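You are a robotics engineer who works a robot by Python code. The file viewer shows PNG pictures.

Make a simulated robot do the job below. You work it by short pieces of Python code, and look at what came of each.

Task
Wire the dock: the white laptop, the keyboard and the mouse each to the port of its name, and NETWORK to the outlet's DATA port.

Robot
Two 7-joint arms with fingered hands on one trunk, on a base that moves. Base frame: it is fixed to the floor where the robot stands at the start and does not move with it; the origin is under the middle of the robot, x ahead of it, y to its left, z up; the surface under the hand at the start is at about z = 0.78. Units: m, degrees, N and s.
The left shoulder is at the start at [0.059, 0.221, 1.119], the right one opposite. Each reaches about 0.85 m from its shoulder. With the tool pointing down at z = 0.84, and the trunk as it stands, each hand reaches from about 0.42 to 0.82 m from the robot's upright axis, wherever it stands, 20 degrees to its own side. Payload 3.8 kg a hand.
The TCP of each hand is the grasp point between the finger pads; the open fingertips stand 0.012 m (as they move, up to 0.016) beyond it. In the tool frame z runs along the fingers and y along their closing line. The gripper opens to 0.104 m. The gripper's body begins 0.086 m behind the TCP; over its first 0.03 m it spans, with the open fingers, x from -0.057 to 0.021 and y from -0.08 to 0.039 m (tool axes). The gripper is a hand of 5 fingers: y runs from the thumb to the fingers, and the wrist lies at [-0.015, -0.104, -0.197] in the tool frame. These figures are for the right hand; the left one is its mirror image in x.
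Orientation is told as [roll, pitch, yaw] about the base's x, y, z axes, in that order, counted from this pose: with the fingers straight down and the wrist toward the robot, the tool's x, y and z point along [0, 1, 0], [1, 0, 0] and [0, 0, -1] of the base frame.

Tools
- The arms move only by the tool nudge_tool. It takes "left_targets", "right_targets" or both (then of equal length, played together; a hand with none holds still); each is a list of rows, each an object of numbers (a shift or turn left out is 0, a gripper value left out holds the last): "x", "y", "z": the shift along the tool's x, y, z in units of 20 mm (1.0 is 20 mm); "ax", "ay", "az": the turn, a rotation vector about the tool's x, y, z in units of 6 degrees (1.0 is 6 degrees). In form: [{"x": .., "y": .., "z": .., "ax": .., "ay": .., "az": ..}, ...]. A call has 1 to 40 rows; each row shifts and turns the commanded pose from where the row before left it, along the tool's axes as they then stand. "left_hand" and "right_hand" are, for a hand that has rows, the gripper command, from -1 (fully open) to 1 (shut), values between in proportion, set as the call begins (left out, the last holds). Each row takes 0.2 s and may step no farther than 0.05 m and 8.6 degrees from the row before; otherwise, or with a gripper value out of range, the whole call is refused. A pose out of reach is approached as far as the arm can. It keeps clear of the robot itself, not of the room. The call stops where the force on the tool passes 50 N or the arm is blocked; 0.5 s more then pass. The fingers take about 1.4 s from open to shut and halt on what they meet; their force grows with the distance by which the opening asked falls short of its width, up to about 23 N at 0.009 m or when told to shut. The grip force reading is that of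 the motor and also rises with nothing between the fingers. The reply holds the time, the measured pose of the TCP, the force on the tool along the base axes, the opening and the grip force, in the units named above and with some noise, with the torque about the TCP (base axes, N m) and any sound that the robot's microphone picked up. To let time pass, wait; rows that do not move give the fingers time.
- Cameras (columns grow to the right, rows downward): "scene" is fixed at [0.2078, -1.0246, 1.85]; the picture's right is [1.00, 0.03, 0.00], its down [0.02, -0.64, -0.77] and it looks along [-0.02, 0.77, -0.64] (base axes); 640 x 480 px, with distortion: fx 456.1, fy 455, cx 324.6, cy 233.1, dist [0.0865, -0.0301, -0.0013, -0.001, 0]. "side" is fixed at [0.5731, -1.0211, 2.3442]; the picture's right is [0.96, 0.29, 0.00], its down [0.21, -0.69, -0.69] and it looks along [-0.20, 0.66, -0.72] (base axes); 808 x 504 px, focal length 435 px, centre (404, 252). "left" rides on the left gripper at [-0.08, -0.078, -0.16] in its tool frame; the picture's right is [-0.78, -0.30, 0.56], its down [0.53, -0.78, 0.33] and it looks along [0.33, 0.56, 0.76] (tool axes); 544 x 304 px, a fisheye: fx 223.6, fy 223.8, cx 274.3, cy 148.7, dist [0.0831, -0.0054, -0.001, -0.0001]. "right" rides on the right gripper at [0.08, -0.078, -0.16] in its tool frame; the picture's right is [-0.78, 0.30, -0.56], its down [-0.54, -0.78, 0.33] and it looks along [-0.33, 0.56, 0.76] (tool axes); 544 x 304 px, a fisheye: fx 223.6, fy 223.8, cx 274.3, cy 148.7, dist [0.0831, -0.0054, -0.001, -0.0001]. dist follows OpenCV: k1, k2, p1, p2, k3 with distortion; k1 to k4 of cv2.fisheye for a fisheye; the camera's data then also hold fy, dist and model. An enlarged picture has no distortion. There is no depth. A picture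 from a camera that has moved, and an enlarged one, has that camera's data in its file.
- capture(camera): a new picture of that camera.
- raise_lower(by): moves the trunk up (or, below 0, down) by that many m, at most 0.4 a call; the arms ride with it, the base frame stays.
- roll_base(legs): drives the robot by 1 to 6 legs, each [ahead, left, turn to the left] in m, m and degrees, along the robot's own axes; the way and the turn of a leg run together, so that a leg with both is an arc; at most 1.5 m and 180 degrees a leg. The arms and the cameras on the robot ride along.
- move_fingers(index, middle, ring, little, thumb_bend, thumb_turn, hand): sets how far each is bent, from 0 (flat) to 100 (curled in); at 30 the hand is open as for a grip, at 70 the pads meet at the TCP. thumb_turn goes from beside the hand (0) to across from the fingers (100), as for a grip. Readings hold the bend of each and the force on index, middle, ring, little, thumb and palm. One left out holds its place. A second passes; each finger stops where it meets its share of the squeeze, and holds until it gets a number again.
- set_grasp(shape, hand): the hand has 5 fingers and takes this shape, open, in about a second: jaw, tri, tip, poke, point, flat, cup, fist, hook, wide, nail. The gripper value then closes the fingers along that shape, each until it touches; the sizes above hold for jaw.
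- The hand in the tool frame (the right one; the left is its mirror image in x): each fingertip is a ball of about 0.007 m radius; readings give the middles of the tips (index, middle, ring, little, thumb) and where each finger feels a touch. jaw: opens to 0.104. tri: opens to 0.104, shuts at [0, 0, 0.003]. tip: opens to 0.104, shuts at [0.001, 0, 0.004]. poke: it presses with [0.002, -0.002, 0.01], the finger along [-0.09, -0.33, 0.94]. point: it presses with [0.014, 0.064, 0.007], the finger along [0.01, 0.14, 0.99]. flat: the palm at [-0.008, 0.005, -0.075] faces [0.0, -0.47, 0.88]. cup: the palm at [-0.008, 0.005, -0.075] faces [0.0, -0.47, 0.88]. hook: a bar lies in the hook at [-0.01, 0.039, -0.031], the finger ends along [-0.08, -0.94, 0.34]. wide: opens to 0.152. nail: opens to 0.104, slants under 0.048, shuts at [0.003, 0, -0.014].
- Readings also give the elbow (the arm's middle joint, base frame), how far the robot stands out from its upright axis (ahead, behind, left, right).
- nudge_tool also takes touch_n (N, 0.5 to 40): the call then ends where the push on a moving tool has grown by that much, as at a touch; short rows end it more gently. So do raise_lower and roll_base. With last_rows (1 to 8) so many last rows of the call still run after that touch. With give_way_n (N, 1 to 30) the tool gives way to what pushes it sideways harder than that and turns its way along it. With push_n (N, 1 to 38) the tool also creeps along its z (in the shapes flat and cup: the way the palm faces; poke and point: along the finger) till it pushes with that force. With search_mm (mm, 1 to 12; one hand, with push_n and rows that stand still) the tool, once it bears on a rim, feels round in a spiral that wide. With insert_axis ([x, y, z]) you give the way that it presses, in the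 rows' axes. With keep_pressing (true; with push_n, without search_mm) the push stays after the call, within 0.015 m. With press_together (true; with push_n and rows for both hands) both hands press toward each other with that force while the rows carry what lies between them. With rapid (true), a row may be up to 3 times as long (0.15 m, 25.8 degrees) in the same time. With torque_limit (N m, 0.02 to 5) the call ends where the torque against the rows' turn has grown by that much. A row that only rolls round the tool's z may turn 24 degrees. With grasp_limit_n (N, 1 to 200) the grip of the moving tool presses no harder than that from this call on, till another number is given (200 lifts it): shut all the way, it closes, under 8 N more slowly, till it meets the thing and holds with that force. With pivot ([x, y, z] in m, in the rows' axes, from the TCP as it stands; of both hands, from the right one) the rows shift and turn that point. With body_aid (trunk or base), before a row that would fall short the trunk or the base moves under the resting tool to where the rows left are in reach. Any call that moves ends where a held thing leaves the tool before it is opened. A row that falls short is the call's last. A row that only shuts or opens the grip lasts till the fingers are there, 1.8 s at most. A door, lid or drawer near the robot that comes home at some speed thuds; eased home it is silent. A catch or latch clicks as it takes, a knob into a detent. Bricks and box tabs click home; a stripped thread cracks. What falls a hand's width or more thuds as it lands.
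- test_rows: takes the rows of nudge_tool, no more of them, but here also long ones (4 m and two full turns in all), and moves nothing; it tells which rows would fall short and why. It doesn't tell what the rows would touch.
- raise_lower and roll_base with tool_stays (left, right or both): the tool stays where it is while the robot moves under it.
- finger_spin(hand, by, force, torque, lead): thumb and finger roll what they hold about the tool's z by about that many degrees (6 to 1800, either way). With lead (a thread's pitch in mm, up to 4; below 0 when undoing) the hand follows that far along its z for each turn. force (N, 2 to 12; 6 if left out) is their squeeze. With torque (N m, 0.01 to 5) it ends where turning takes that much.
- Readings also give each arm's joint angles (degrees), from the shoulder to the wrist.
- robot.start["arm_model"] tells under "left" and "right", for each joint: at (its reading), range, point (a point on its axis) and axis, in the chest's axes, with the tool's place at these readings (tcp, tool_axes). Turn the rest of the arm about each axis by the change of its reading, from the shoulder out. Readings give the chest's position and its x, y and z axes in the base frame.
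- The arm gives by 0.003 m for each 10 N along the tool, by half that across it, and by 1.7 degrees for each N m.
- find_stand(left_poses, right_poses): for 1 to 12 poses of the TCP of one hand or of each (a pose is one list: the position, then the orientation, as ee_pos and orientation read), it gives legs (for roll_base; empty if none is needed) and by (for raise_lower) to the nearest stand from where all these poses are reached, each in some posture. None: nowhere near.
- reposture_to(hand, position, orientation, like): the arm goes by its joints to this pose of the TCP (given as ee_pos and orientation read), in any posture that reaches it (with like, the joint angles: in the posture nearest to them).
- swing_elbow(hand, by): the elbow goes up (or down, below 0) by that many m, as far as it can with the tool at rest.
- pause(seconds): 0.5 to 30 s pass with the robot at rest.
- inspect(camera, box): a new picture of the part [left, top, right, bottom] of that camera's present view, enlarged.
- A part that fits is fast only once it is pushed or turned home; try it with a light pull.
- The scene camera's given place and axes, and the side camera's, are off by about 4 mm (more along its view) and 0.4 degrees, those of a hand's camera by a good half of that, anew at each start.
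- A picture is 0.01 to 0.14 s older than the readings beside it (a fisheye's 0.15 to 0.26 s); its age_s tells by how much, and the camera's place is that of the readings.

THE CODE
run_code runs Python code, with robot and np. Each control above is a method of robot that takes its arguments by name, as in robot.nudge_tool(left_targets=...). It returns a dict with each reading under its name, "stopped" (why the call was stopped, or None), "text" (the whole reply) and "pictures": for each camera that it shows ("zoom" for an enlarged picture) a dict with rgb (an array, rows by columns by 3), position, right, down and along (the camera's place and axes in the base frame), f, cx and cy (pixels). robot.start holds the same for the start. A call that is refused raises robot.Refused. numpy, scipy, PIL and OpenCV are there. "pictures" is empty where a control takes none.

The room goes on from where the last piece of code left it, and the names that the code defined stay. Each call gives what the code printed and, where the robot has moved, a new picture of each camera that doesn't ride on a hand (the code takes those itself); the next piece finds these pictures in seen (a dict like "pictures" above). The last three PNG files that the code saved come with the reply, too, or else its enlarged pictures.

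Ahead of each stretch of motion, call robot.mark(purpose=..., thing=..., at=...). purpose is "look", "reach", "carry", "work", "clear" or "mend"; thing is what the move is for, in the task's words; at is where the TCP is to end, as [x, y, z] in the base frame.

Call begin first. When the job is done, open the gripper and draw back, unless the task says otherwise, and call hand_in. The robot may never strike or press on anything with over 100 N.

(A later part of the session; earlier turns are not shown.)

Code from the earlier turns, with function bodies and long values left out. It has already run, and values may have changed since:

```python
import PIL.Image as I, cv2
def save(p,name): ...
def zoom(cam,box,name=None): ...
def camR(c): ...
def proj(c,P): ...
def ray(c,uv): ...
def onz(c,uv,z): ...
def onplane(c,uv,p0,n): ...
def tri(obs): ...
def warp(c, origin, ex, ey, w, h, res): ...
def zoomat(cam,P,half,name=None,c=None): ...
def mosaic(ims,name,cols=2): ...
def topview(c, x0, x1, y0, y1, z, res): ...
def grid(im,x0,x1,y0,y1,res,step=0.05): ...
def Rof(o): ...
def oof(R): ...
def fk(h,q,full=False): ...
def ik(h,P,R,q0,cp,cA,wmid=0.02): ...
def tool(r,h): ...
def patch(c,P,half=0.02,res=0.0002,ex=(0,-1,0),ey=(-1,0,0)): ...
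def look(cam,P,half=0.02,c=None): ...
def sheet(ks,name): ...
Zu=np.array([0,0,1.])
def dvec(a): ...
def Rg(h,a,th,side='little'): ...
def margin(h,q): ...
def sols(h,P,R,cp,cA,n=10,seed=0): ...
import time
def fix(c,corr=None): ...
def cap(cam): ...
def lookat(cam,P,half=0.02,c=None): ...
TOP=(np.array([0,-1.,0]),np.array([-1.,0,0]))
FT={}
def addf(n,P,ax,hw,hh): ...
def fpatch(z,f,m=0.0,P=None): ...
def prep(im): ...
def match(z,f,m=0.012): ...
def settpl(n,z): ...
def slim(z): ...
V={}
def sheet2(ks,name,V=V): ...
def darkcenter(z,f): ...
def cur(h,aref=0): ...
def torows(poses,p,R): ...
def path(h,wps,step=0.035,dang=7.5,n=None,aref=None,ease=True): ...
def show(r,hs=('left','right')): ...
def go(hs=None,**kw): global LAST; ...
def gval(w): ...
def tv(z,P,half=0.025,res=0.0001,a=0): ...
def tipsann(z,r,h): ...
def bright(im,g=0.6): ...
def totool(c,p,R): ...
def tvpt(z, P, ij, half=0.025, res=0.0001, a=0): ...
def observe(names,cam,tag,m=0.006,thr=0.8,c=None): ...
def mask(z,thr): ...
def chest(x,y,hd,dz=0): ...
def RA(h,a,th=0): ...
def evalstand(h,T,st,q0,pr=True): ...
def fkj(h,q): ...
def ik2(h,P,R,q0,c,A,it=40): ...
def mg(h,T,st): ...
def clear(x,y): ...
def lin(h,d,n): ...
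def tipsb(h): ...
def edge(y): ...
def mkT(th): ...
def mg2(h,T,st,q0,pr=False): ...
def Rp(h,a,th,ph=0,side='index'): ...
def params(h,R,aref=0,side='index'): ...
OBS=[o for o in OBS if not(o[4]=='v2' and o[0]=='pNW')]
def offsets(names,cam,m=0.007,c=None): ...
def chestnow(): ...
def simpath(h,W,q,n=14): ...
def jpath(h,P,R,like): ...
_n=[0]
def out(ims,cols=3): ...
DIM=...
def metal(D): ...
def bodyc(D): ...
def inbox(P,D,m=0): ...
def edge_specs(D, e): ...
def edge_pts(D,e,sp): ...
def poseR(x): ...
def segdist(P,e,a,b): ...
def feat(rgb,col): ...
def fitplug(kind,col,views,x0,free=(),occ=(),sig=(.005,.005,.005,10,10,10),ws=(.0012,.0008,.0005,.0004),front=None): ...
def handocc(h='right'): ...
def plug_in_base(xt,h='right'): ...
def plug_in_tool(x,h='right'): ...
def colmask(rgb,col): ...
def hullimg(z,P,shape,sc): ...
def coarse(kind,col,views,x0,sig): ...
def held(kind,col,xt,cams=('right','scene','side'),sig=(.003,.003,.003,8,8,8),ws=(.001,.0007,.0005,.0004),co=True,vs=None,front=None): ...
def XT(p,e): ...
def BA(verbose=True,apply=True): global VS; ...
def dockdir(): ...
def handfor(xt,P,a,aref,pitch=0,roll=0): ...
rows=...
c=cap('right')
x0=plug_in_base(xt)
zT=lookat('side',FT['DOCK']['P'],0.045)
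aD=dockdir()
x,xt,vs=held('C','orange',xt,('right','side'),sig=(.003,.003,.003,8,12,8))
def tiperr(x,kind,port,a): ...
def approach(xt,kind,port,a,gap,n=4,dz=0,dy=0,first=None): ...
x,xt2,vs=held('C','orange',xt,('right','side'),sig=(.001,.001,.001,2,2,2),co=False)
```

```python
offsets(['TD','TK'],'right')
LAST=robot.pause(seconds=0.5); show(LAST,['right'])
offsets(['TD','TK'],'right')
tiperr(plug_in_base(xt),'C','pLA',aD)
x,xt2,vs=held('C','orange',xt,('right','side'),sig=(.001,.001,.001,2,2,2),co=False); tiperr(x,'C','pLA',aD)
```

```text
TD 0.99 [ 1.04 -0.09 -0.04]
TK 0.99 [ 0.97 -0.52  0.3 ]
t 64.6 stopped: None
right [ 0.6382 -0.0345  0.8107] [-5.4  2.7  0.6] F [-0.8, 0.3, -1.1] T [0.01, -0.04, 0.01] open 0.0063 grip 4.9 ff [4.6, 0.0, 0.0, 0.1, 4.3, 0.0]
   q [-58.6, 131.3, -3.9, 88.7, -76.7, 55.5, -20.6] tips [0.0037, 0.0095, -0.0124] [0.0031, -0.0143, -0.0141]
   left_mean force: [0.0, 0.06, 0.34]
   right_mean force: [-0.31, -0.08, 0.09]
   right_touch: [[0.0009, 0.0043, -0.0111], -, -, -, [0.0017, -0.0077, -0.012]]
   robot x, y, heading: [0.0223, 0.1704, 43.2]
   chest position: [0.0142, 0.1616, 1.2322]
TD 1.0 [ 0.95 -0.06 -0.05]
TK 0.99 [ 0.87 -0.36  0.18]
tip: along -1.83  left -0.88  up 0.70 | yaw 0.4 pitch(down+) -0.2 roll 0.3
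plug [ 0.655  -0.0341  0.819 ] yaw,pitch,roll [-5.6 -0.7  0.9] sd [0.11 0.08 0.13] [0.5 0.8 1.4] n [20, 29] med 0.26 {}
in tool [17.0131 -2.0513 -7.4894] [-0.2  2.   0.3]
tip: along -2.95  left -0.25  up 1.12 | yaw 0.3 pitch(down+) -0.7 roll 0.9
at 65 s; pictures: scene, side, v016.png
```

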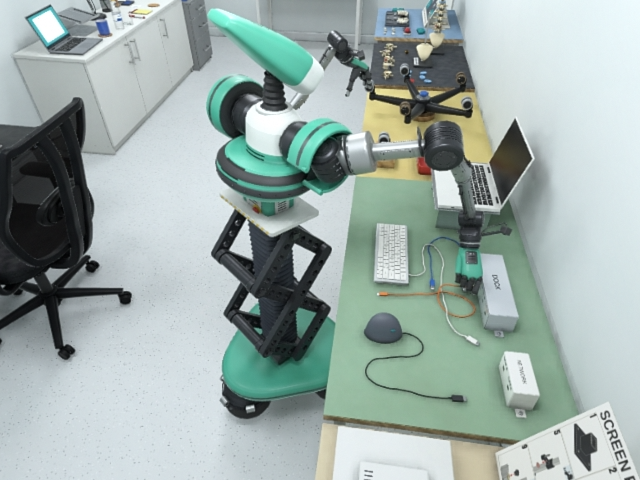

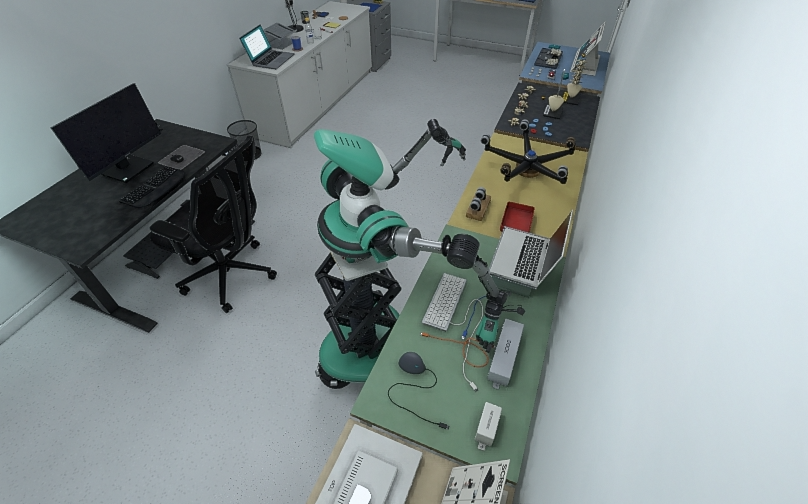

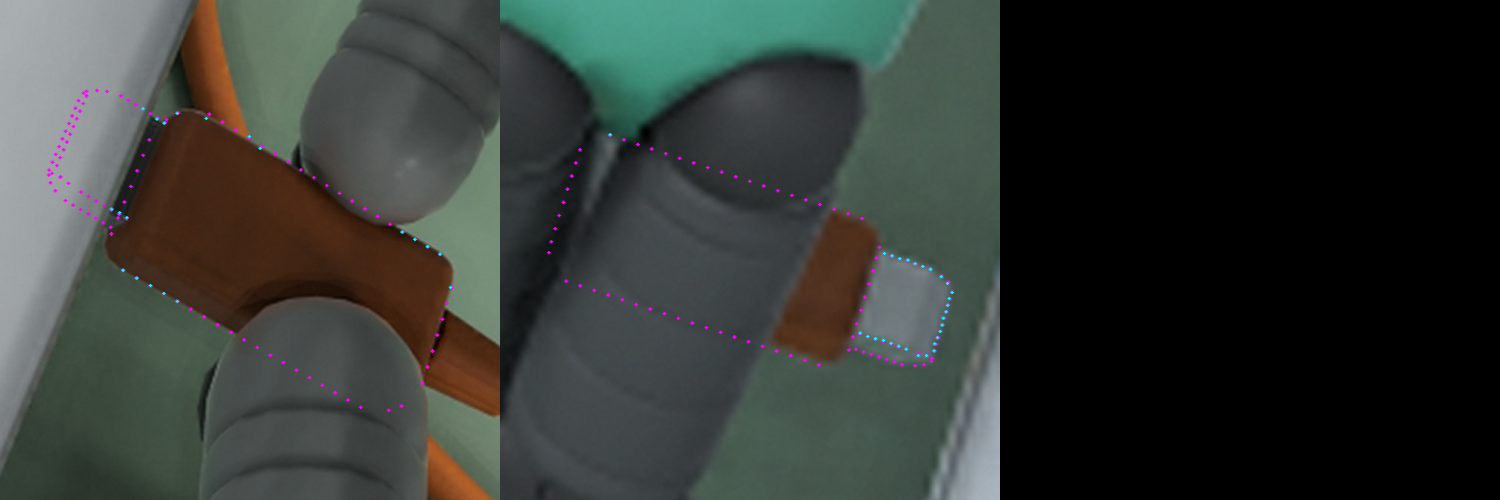

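```python
def D3(a,f,l,u): return (dvec(a)*f+dvec(a+90)*l+Zu*u)/1000
def ownfix(zs,names,m=0.005):
    # shift the hand camera's place so that known lettering lies where the map has it
    A=[];b=[];c=cap('right')
    for n in names:
        f=FT[n]; z=lookat('right',f['P'],max(f['hw'],f['hh'])+m,c)
        if z is None: continue
        uv,sc=match(z,f,m)
        if sc>0.9:
            d=ray(fix(z),uv); M=np.eye(3)-np.outer(d,d); A.append(M/0.0001); b.append(M@(f['P']-fix(z)['position'])/0.0001)
    if not A: return np.zeros(3)
    s=np.linalg.lstsq(np.vstack(A+[np.eye(3)/0.0005]),np.concatenate(b+[np.zeros(3)]),rcond=None)[0]; print('own shift',np.round(s*1000,2),len(A)); return s
def measure(kind,col,xt,port,a,names=('TD','TK'),cams=('right','side'),sig=(.001,.001,.001,2,2,2),co=False,front=None):
    s=ownfix(None,names); x0=plug_in_base(xt); x0[:3]+=s; c=x0[:3]-poseR(x0)[:,0]*0.005
    vs=[v for v in (lookat(cm,c,0.02) for cm in cams) if v is not None]
    for v in vs:
        if v['cam']=='right': v['position']=v['position']+s
    if co: x0=coarse(kind,col,vs,x0,sig)
    x,D,ims=fitplug(kind,col,vs,x0,occ=handocc(),sig=sig,ws=(.001,.0007,.0005,.0004),front=front); out(ims,3)
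    e=tiperr(x,kind,port,a); y=x.copy(); y[:3]-=s
    return x,plug_in_tool(y),e
go(right_targets=lin('right',D3(aD,1.2,0.3,-1.1),2))
x,xt2,e=measure('C','orange',xt,'pLA',aD)
```

```text
t 65.2 stopped: None
right [ 0.6385 -0.034   0.8087] [-5.4  2.6  0.5] F [-0.9, 0.8, -0.4] T [0.02, -0.01, -0.02] open 0.0063 grip 5.0 ff [4.3, 0.1, 0.0, 0.1, 4.3, 0.0]
   q [-59.2, 131.3, -3.5, 88.2, -76.5, 55.5, -20.9] tips [0.0037, 0.0095, -0.0124] [0.0031, -0.0143, -0.0141]
   right_touch: [[0.0004, 0.0034, -0.0098], -, -, -, [0.0019, -0.008, -0.0121]]
   right joints allow a turn about the tool's z of: [30.0, -80.0]
   robot x, y, heading: [0.0223, 0.1704, 43.2]
   chest position: [0.0143, 0.1616, 1.2322]
own shift [-2.55 -0.21  0.67] 2
plug [ 0.655  -0.0342  0.8181] yaw,pitch,roll [-5.4 -0.6  0.5] sd [0.23 0.1  0.16] [0.5 0.9 1.6] n [16, 15] med 0.31 {}
tip: along -2.88  left -0.30  up 0.17 | yaw 0.5 pitch(down+) -0.6 roll 0.5
in tool [19.354  -1.8895 -7.8114] [0. 2. 0.]
at 65 s; pictures: scene, side, v017.png
```

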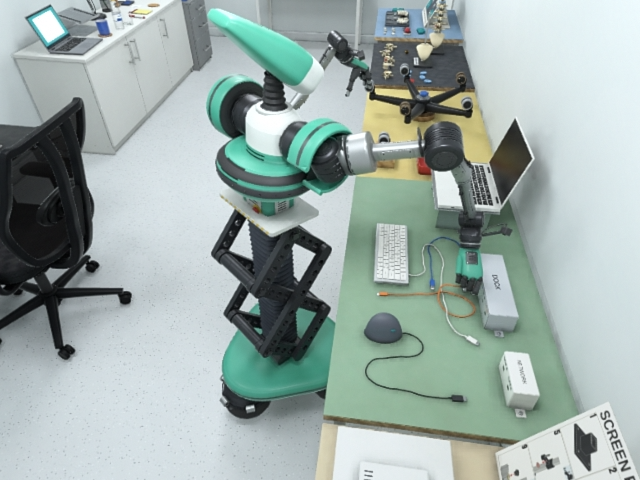

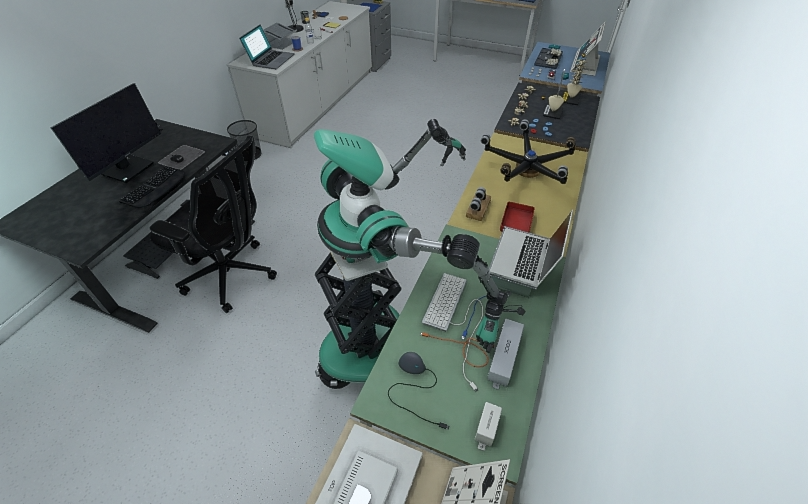

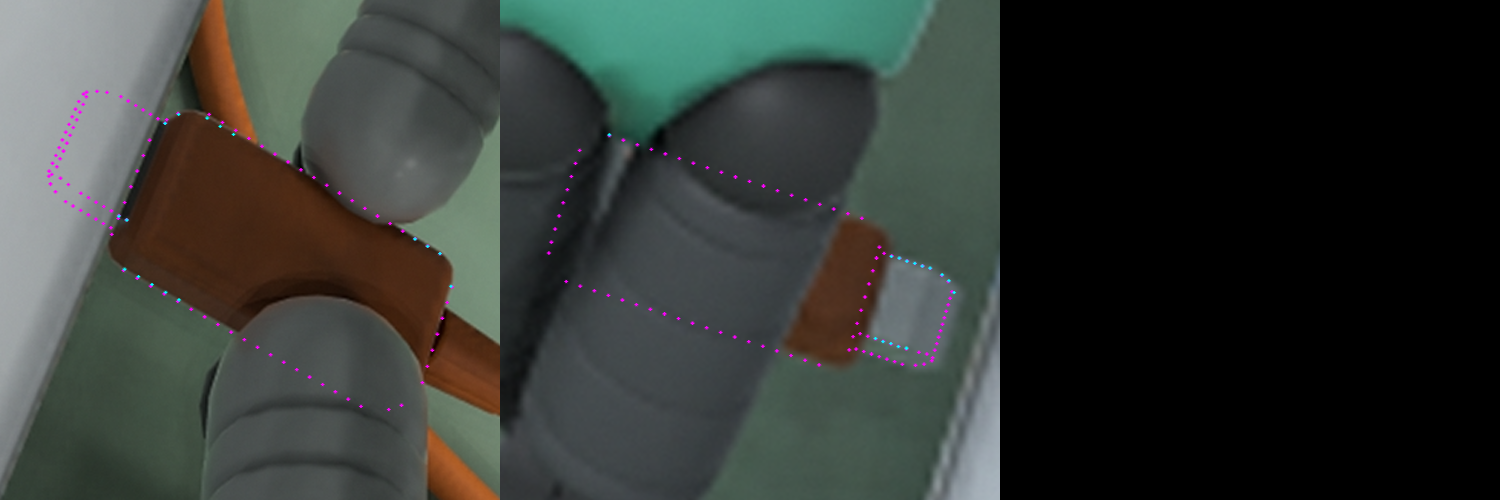

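```python
p0_,_=tool(LAST,'right')
go(right_targets=lin('right',D3(aD,11,0,0.1),11),touch_n=4)
def prog(a,p0): 
    d=tool(LAST,'right')[0]-p0; print('moved fwd %.1f left %.1f up %.1f'%(d@dvec(a)*1000,d@dvec(a+90)*1000,d[2]*1000))
prog(aD,p0_)
def peek(port,a,cams=('right','side','scene'),half=0.025):
    P=FT[port]['P']-dvec(a)*0.01; vs=[v for v in(lookat(cm,P,half) for cm in cams) if v is not None]; out([bright(v['rgb'],0.75) for v in vs],3); return vs
vs=peek('pLA',aD)
```

```text
t 67.7 stopped: None
right [ 0.6501 -0.0346  0.8099] [-5.4  2.7  0.4] F [-1.1, 0.7, 0.5] T [0.0, -0.04, -0.03] open 0.0063 grip 5.3 ff [4.8, 0.0, 0.0, 0.0, 4.7, 0.1]
   q [-60.6, 131.0, -2.3, 85.2, -75.6, 56.1, -23.1] tips [0.0044, 0.0094, -0.013] [0.0037, -0.0128, -0.0149]
   right_touch: [[0.0004, 0.0042, -0.009], -, -, -, [0.0, -0.0091, -0.0081]]
   right joints allow a turn about the tool's z of: [20.0, -80.0]
   robot x, y, heading: [0.0223, 0.1704, 43.2]
   chest position: [0.0139, 0.1617, 1.2322]
moved fwd 11.6 left 0.6 up 1.2
at 68 s; pictures: scene, side
```

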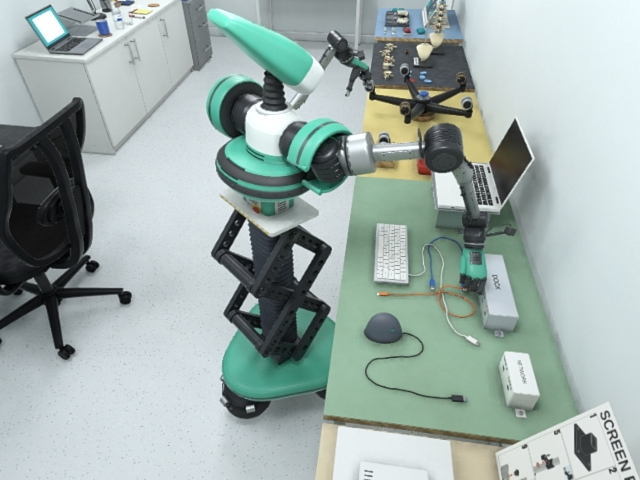

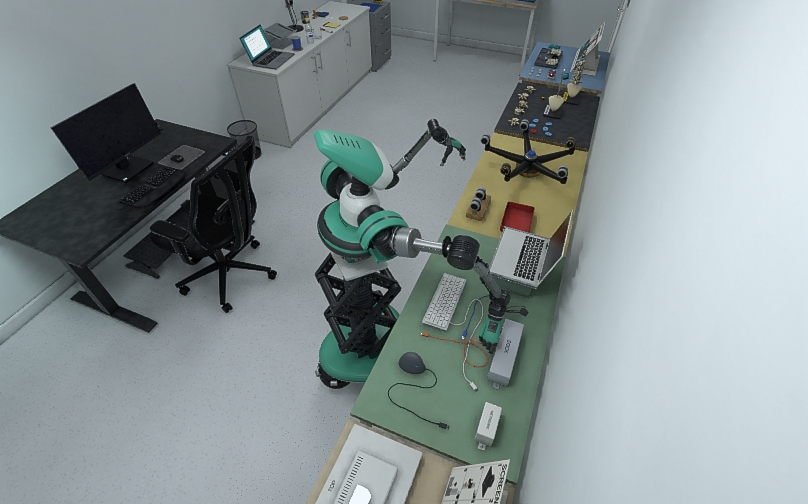

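```python
vs=peek('pLA',aD); print('ok')
time.sleep(0.3)
```

```text
ok
at 68 s; pictures: none, as the robot has not moved
```

```python
import os,glob
print(os.getcwd(),sorted(glob.glob('v0*.png'))[-4:],len(os.listdir('.')),[ (v['cam'],v['rgb'].shape) for v in vs])
print([(f,os.path.getsize(f)) for f in sorted(glob.glob('v0*.png'))[-4:]])
```

```text
/workdir/runs/start0 ['v016.png', 'v017.png', 'v018.png', 'v019.png'] 30 [('right', (544, 544, 3)), ('side', (504, 808, 3)), ('scene', (480, 640, 3))]
[('v016.png', 401070), ('v017.png', 403823), ('v018.png', 1085782), ('v019.png', 1084102)]
at 68 s; pictures: none, as the robot has not moved
```

View /workdir/runs/start0/v019.png

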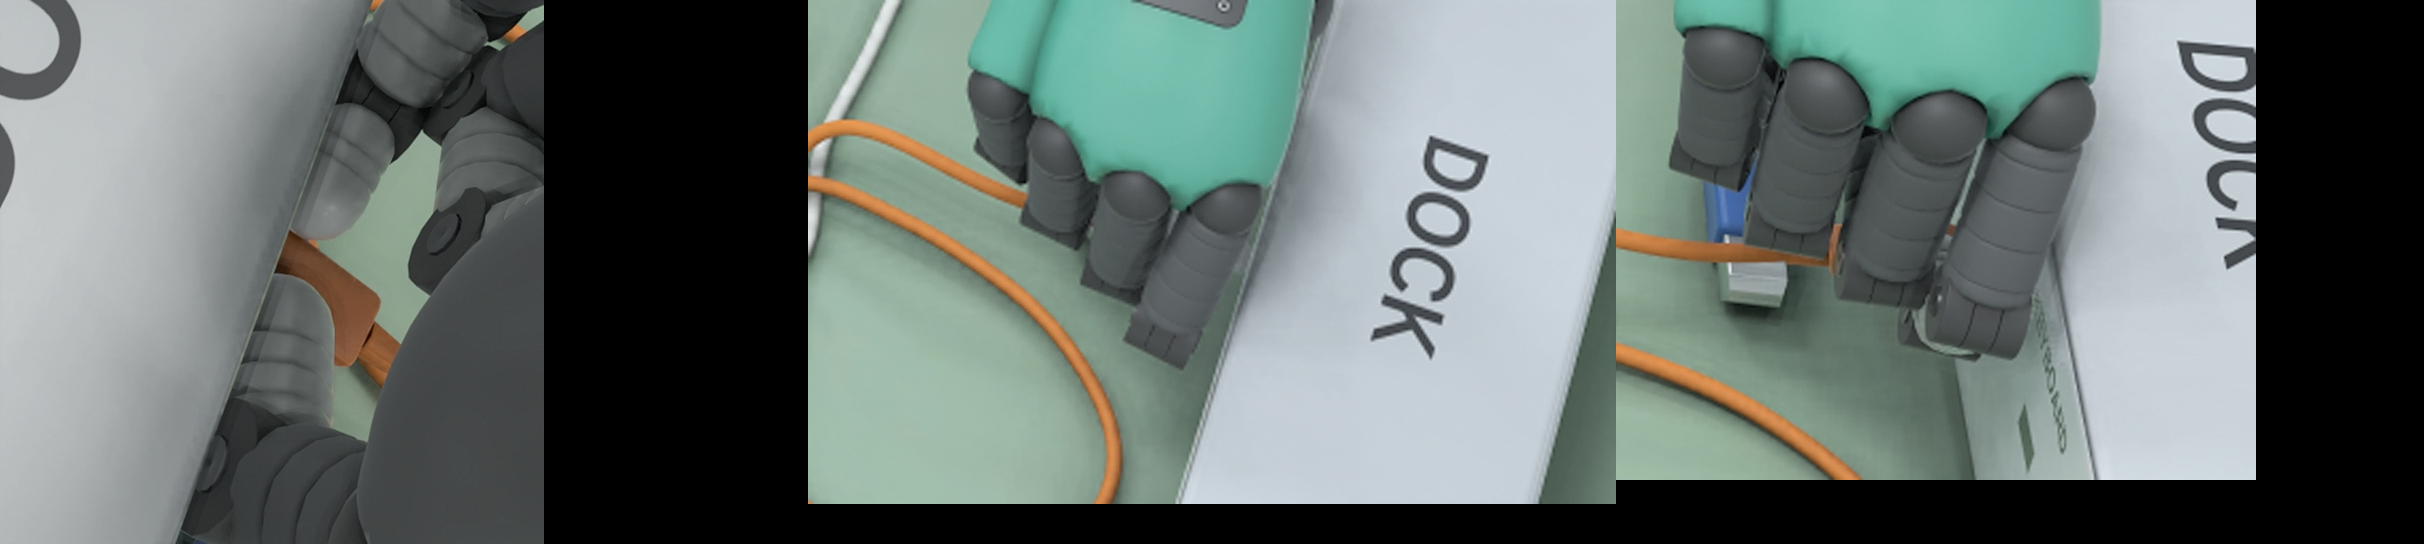

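```python
def out(ims,cols=3):
    _n[0]+=1; n='v%03d.png'%_n[0]; mosaic(ims,n,cols); im=I.open(n)
    if im.width>1650: im.resize((1650,int(im.height*1650/im.width)),I.LANCZOS).save(n)
def overlay(z,x,kind,col=(255,0,255)):
    zf=fix(z); im=bright(z['rgb'],0.7).copy(); D=DIM[kind]; R=poseR(x); e=R.T@(zf['position']-x[:3]); P,n,k=edge_pts(D,e,edge_specs(D,e))
    for uv in proj(zf,x[:3]+P@R.T): cv2.circle(im,(int(uv[0]*8),int(uv[1]*8)),8,col,-1,cv2.LINE_AA,3)
    return im
s=ownfix(None,('TD','TK'))
home=np.r_[FT['pLA']['P'],aD,0,0]
P=FT['pLA']['P']-dvec(aD)*0.025
zr=lookat('right',P,0.018); zr['position']=zr['position']+s; zs_=lookat('scene',P,0.018); zd_=lookat('side',P,0.018)
out([overlay(z,home,'C') for z in (zr,zs_,zd_)],2)
```

```text
own shift [-1.51  0.09 -0.13] 2
at 68 s; pictures: v020.png
```

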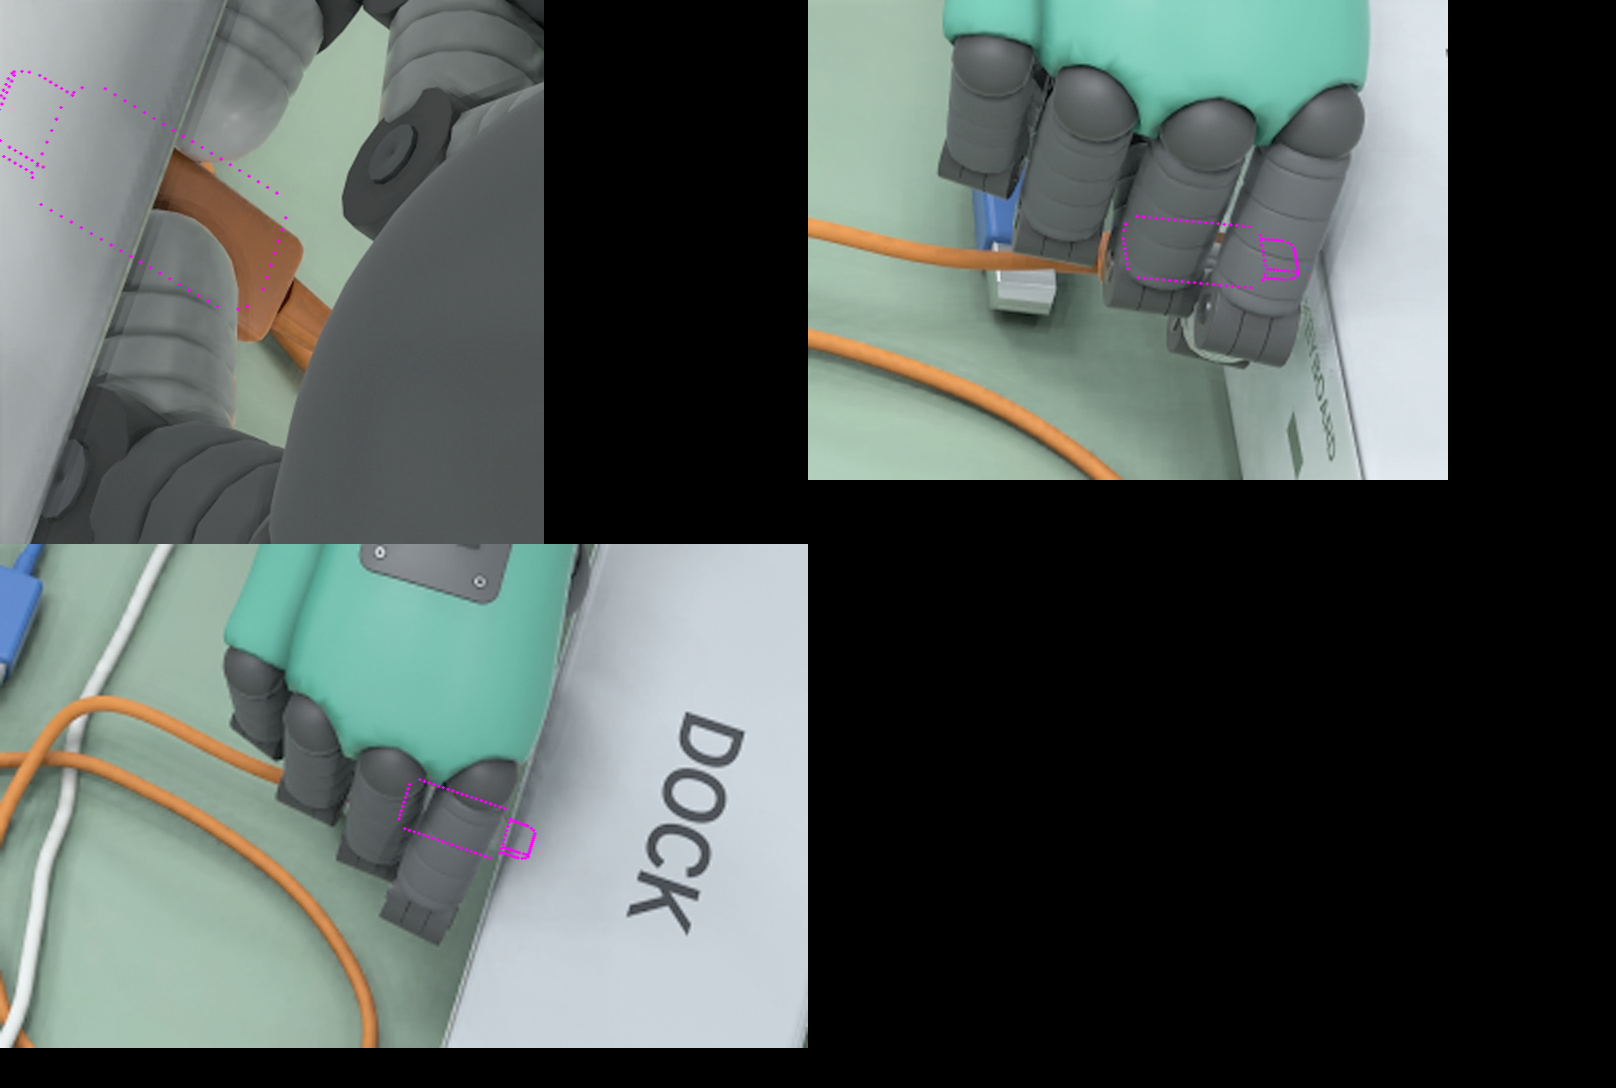

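```python
P=FT['pLA']['P']-dvec(aD)*0.03
zr=lookat('right',P,0.014); zr['position']=zr['position']+s; zs_=lookat('scene',P,0.012)
x0=np.r_[FT['pLA']['P']+D3(aD,-5.5,0.3,-0.8),aD-1,-6,0]
x,D,ims=fitplug('C','orange',[zr,zs_],x0,occ=handocc()[3:],sig=(.002,.001,.002,4,6,5),ws=(.0015,.001,.0007,.0005)); tiperr(x,'C','pLA',aD)
out([overlay(zr,x,'C'),overlay(zs_,x,'C')]+ims,2)
```

```text
plug [ 0.6593 -0.0337  0.8171] yaw,pitch,roll [-8.2 -5.6 -0. ] sd [1.93 0.66 1.17] [1.6 2.8 5. ] n [14, 1] med 0.2 {}
tip: along 1.30  left 0.33  up -0.23 | yaw -2.3 pitch(down+) -5.6 roll -0.0
at 68 s; pictures: v021.png
```

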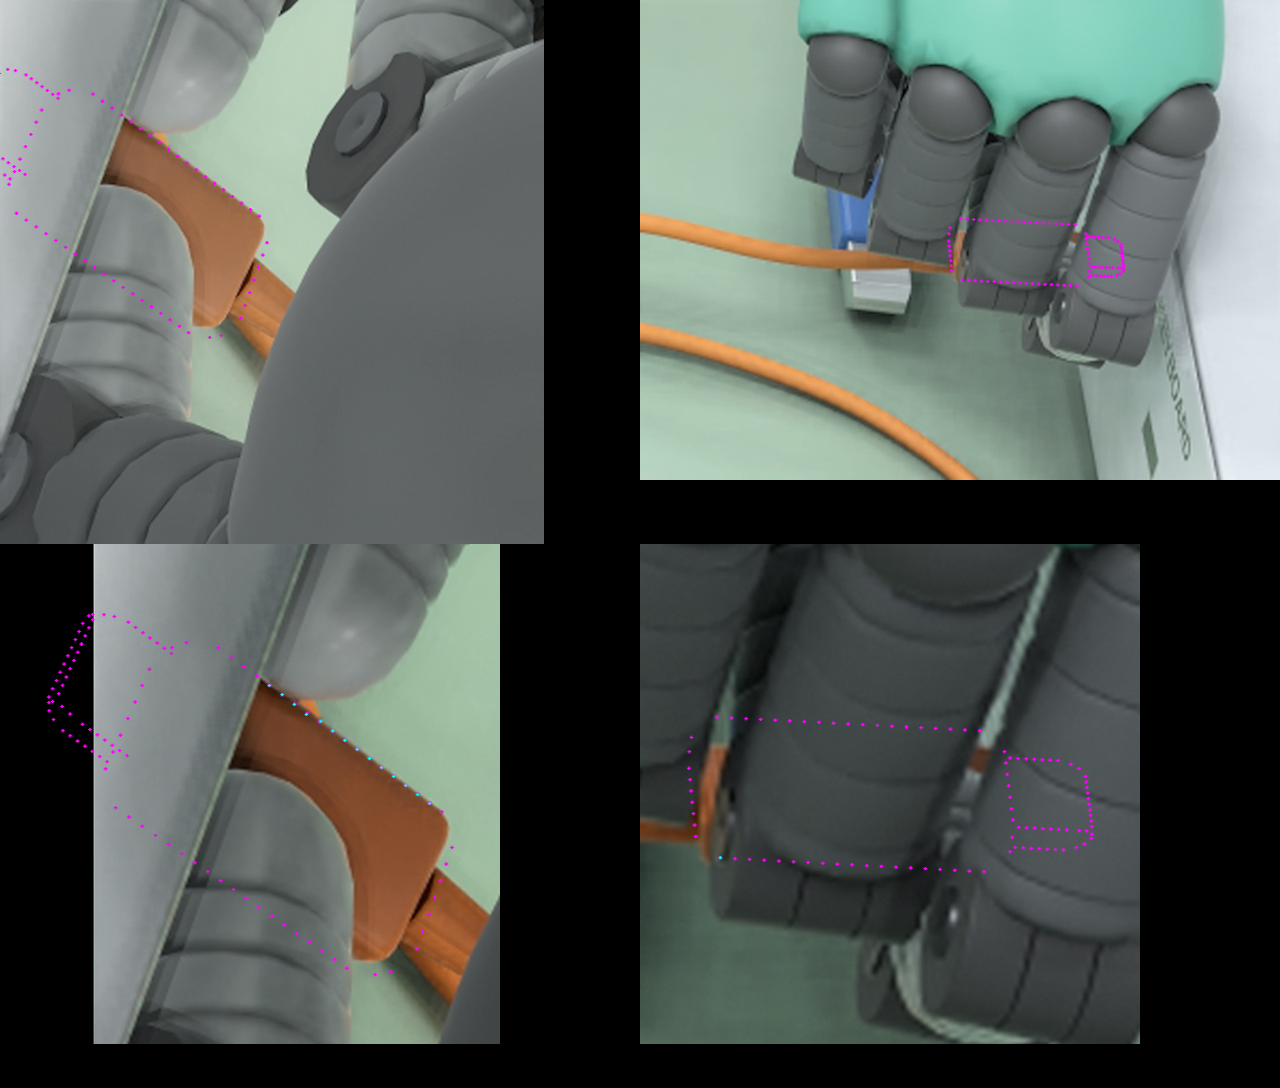

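```python
robot.mark(purpose='mend',thing='laptop cable plug slid in the nails',at=[0.644,-0.034,0.81])
p0_,_=tool(LAST,'right')
go(right_targets=lin('right',D3(aD,-6,0,0),4)+[{}]); prog(aD,p0_)
s=ownfix(None,('TD','TK'))
zr=lookat('right',P,0.02); zr['position']=zr['position']+s; zs_=lookat('scene',P,0.016); zd_=lookat('side',P,0.02)
out([overlay(z,x,'C') for z in (zr,zs_,zd_)],2)
```

```text
t 69.2 stopped: None
right [ 0.645  -0.0341  0.8098] [-5.4  2.7  0.4] F [-0.6, -0.1, 0.6] T [-0.04, 0.03, 0.0] open 0.0062 grip 5.3 ff [4.2, 0.2, 0.0, 0.0, 4.3, 0.0]
   q [-59.7, 131.1, -3.0, 86.8, -76.1, 55.9, -22.0] tips [0.0043, 0.0093, -0.0139] [0.0037, -0.0128, -0.0149]
   right_touch: [[-0.0005, 0.0039, -0.0079], -, -, -, [0.0007, -0.0086, -0.0074]]
   right joints allow a turn about the tool's z of: [20.0, -80.0]
   robot x, y, heading: [0.0223, 0.1704, 43.2]
   chest position: [0.0142, 0.1616, 1.2322]
moved fwd -5.1 left -0.0 up -0.1
own shift [ 0.5  -1.5   0.14] 2
at 69 s; pictures: scene, side, v022.png
```

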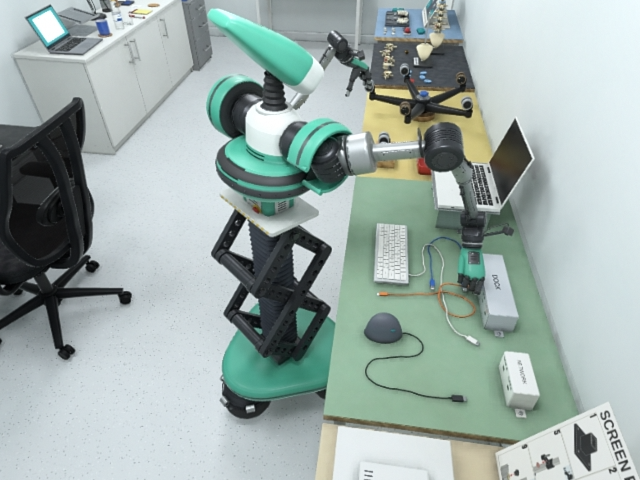

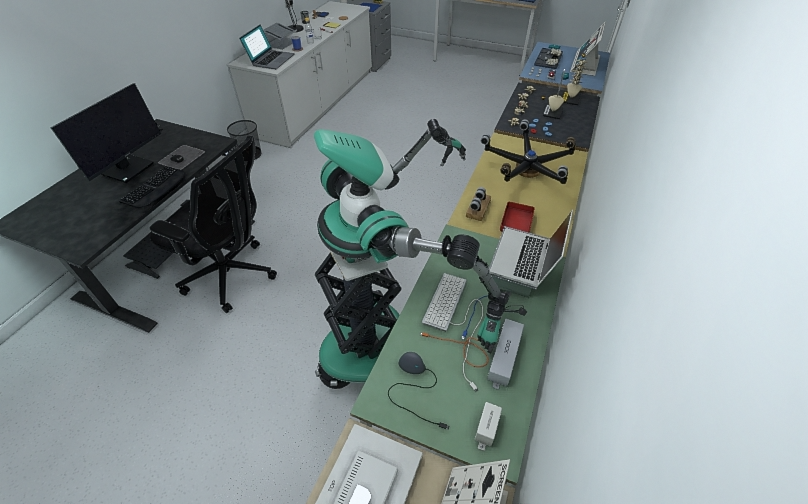

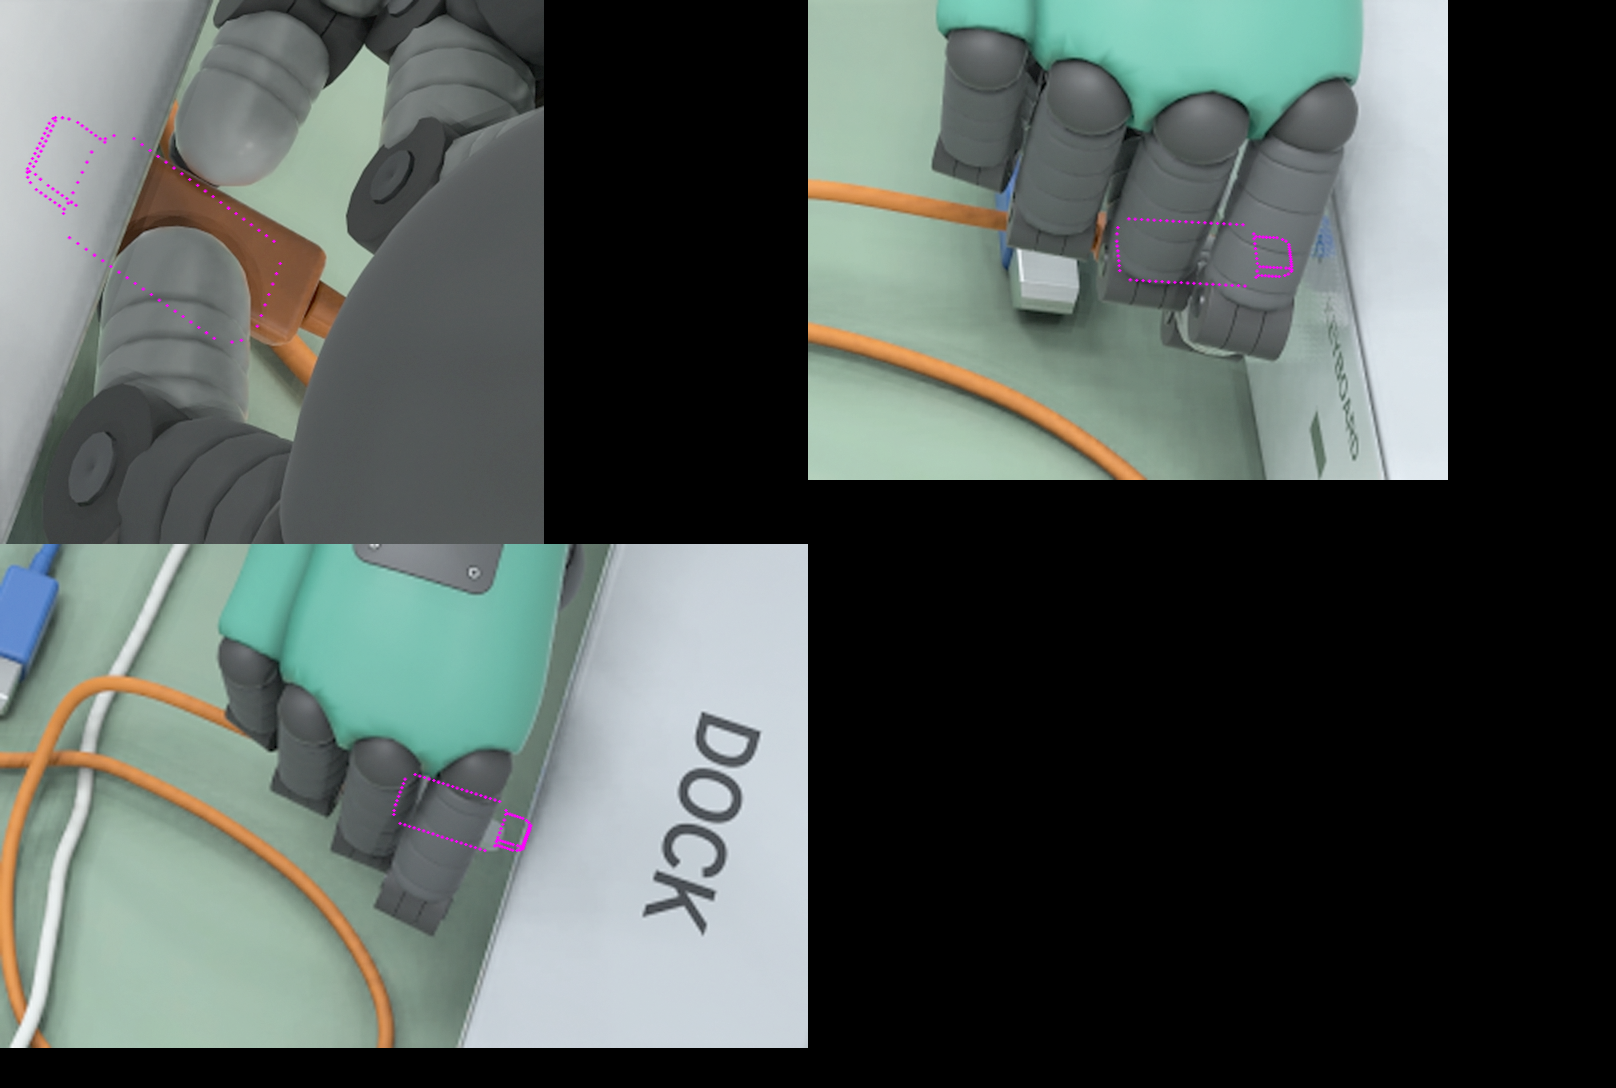

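```python
x,xt3,e=measure('C','orange',XT([0.011,-0.002,-0.004],[0,8,0]),'pLA',aD,cams=('right','side','scene'),sig=(.002,.002,.002,5,10,6),co=True)
def bench(name=None,B=(0.3,0.75,-0.45,0.33),cam='side',res=0.0005,z=0.782):
    c=cap(cam); cs=np.array([[x,y,z] for x in B[:2] for y in B[2:]]); uv=proj(fix(c),cs); H,W=c['rgb'].shape[:2]
    zz=zoom(cam,[int(max(0,uv[:,0].min())),int(max(0,uv[:,1].min())),int(min(W,uv[:,0].max()+1)),int(min(H,uv[:,1].max()+1))]); zz['cam']=cam
    return grid(topview(fix(zz),*B,z,res),*B,res,0.05 if res>0.0003 else 0.02)
out([bench(B=(0.44,0.69,-0.2,0.2),cam=cm,res=0.0003) for cm in('side','scene')],1)
```

```text
own shift [ 0.5  -1.5   0.14] 2
plug [ 0.6533 -0.0333  0.8155] yaw,pitch,roll [ -7.4   6.8 -11.8] sd [0.39 0.48 0.98] [1.7 3.2 4.7] n [11, 2, 3] med 0.15 {}
tip: along -4.71  left 0.18  up -3.27 | yaw -1.6 pitch(down+) 6.8 roll -11.8
in tool [ 7.8199 -3.0717 -5.1572] [ -2.1   9.5 -12.4]
at 69 s; pictures: v023.png, v024.png
```

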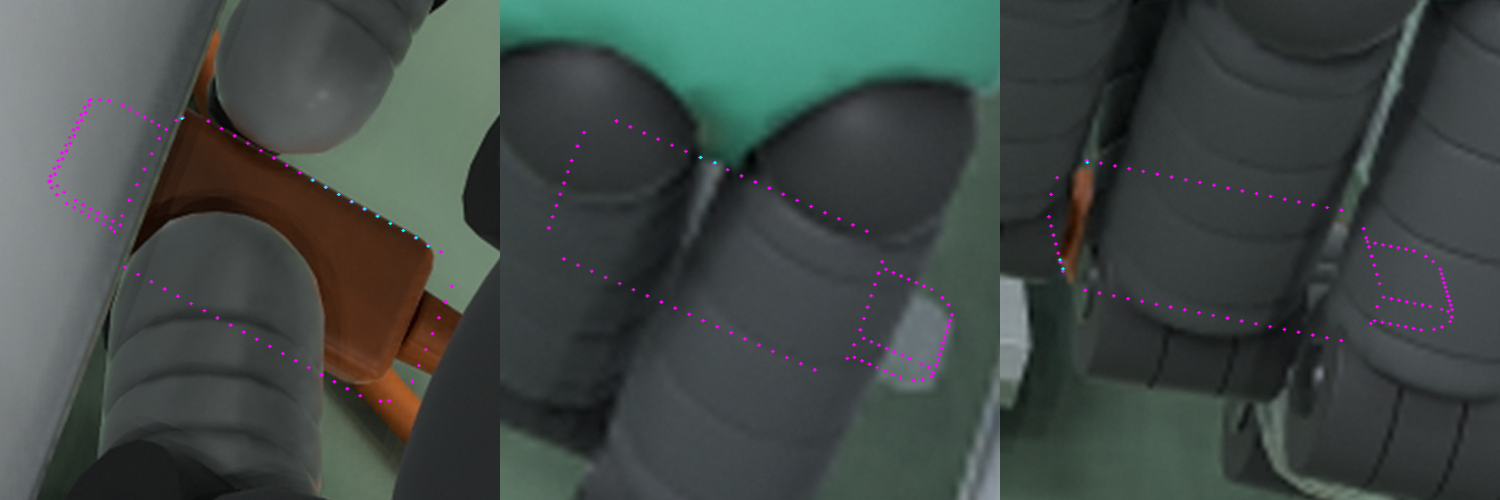

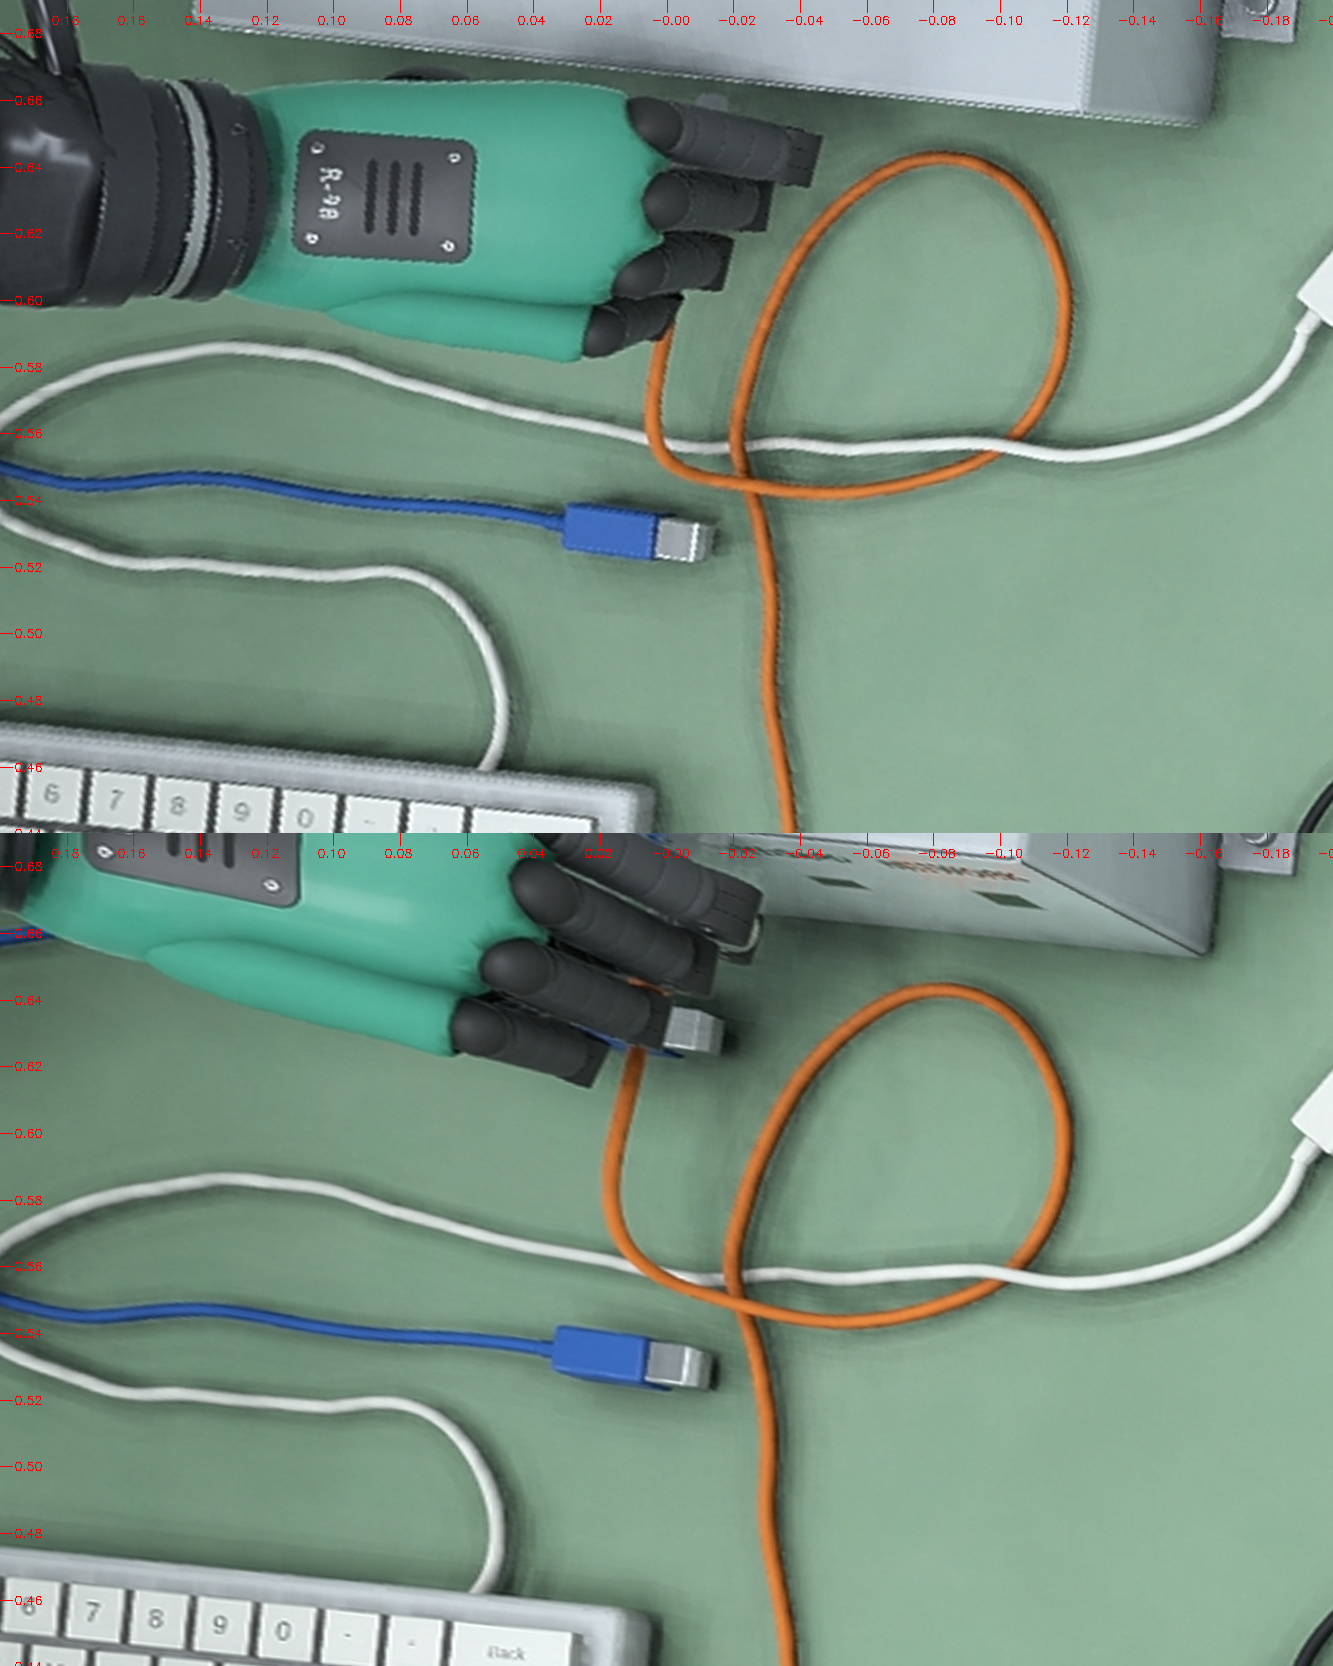

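```python
robot.mark(purpose='mend',thing='laptop cable plug: rest it on the white lead for a pad grip',at=[0.571,-0.062,0.78])
go(right_targets=path('right',[[0.60,-0.046,0.803,-4,1,-0.5],[0.5712,-0.0625,0.786,-2,0,-1.4]],step=0.016,aref=0)+[{}])
x,xt3,vs=held('C','orange',XT([0.0095,-0.0025,-0.0045],[-1,9,-5]),('right','side','scene'),sig=(.002,.002,.002,5,10,8))
PW=[0.565,-0.06,0.784]; out([tv(lookat(cm,PW,0.03),PW,0.03,0.00012) for cm in('right','side','scene')],3)
```

```text
t 71.0 stopped: None
right [ 0.57   -0.0628  0.7848] [-2.2 -0.2 -1.4] F [0.4, -0.1, 0.4] T [0.0, 0.03, 0.0] open 0.0058 grip 5.0 ff [4.3, 0.0, 0.0, 0.0, 4.2, 0.0]
   q [-57.5, 128.3, -8.0, 100.2, -87.9, 53.0, -11.7] tips [0.0043, 0.0093, -0.0139] [0.002, -0.0136, -0.0136]
   right_touch: [[-0.0013, 0.0049, -0.0089], -, -, -, [0.0015, -0.0086, -0.0065]]
   right joints allow a turn about the tool's z of: [50.0, -60.0]
   robot x, y, heading: [0.0223, 0.1704, 43.2]
   chest position: [0.0142, 0.1609, 1.2329]
plug [ 0.5782 -0.0615  0.7861] yaw,pitch,roll [ -3.1  24.3 -24.3] sd [0.38 0.46 0.84] [1.2 2.2 5.4] n [52, 3] med 0.24 {}
in tool [ 8.1223 -1.5817 -1.3786] [ -0.3  24.2 -22.8]
at 71 s; pictures: scene, side, v025.png, v026.png
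```

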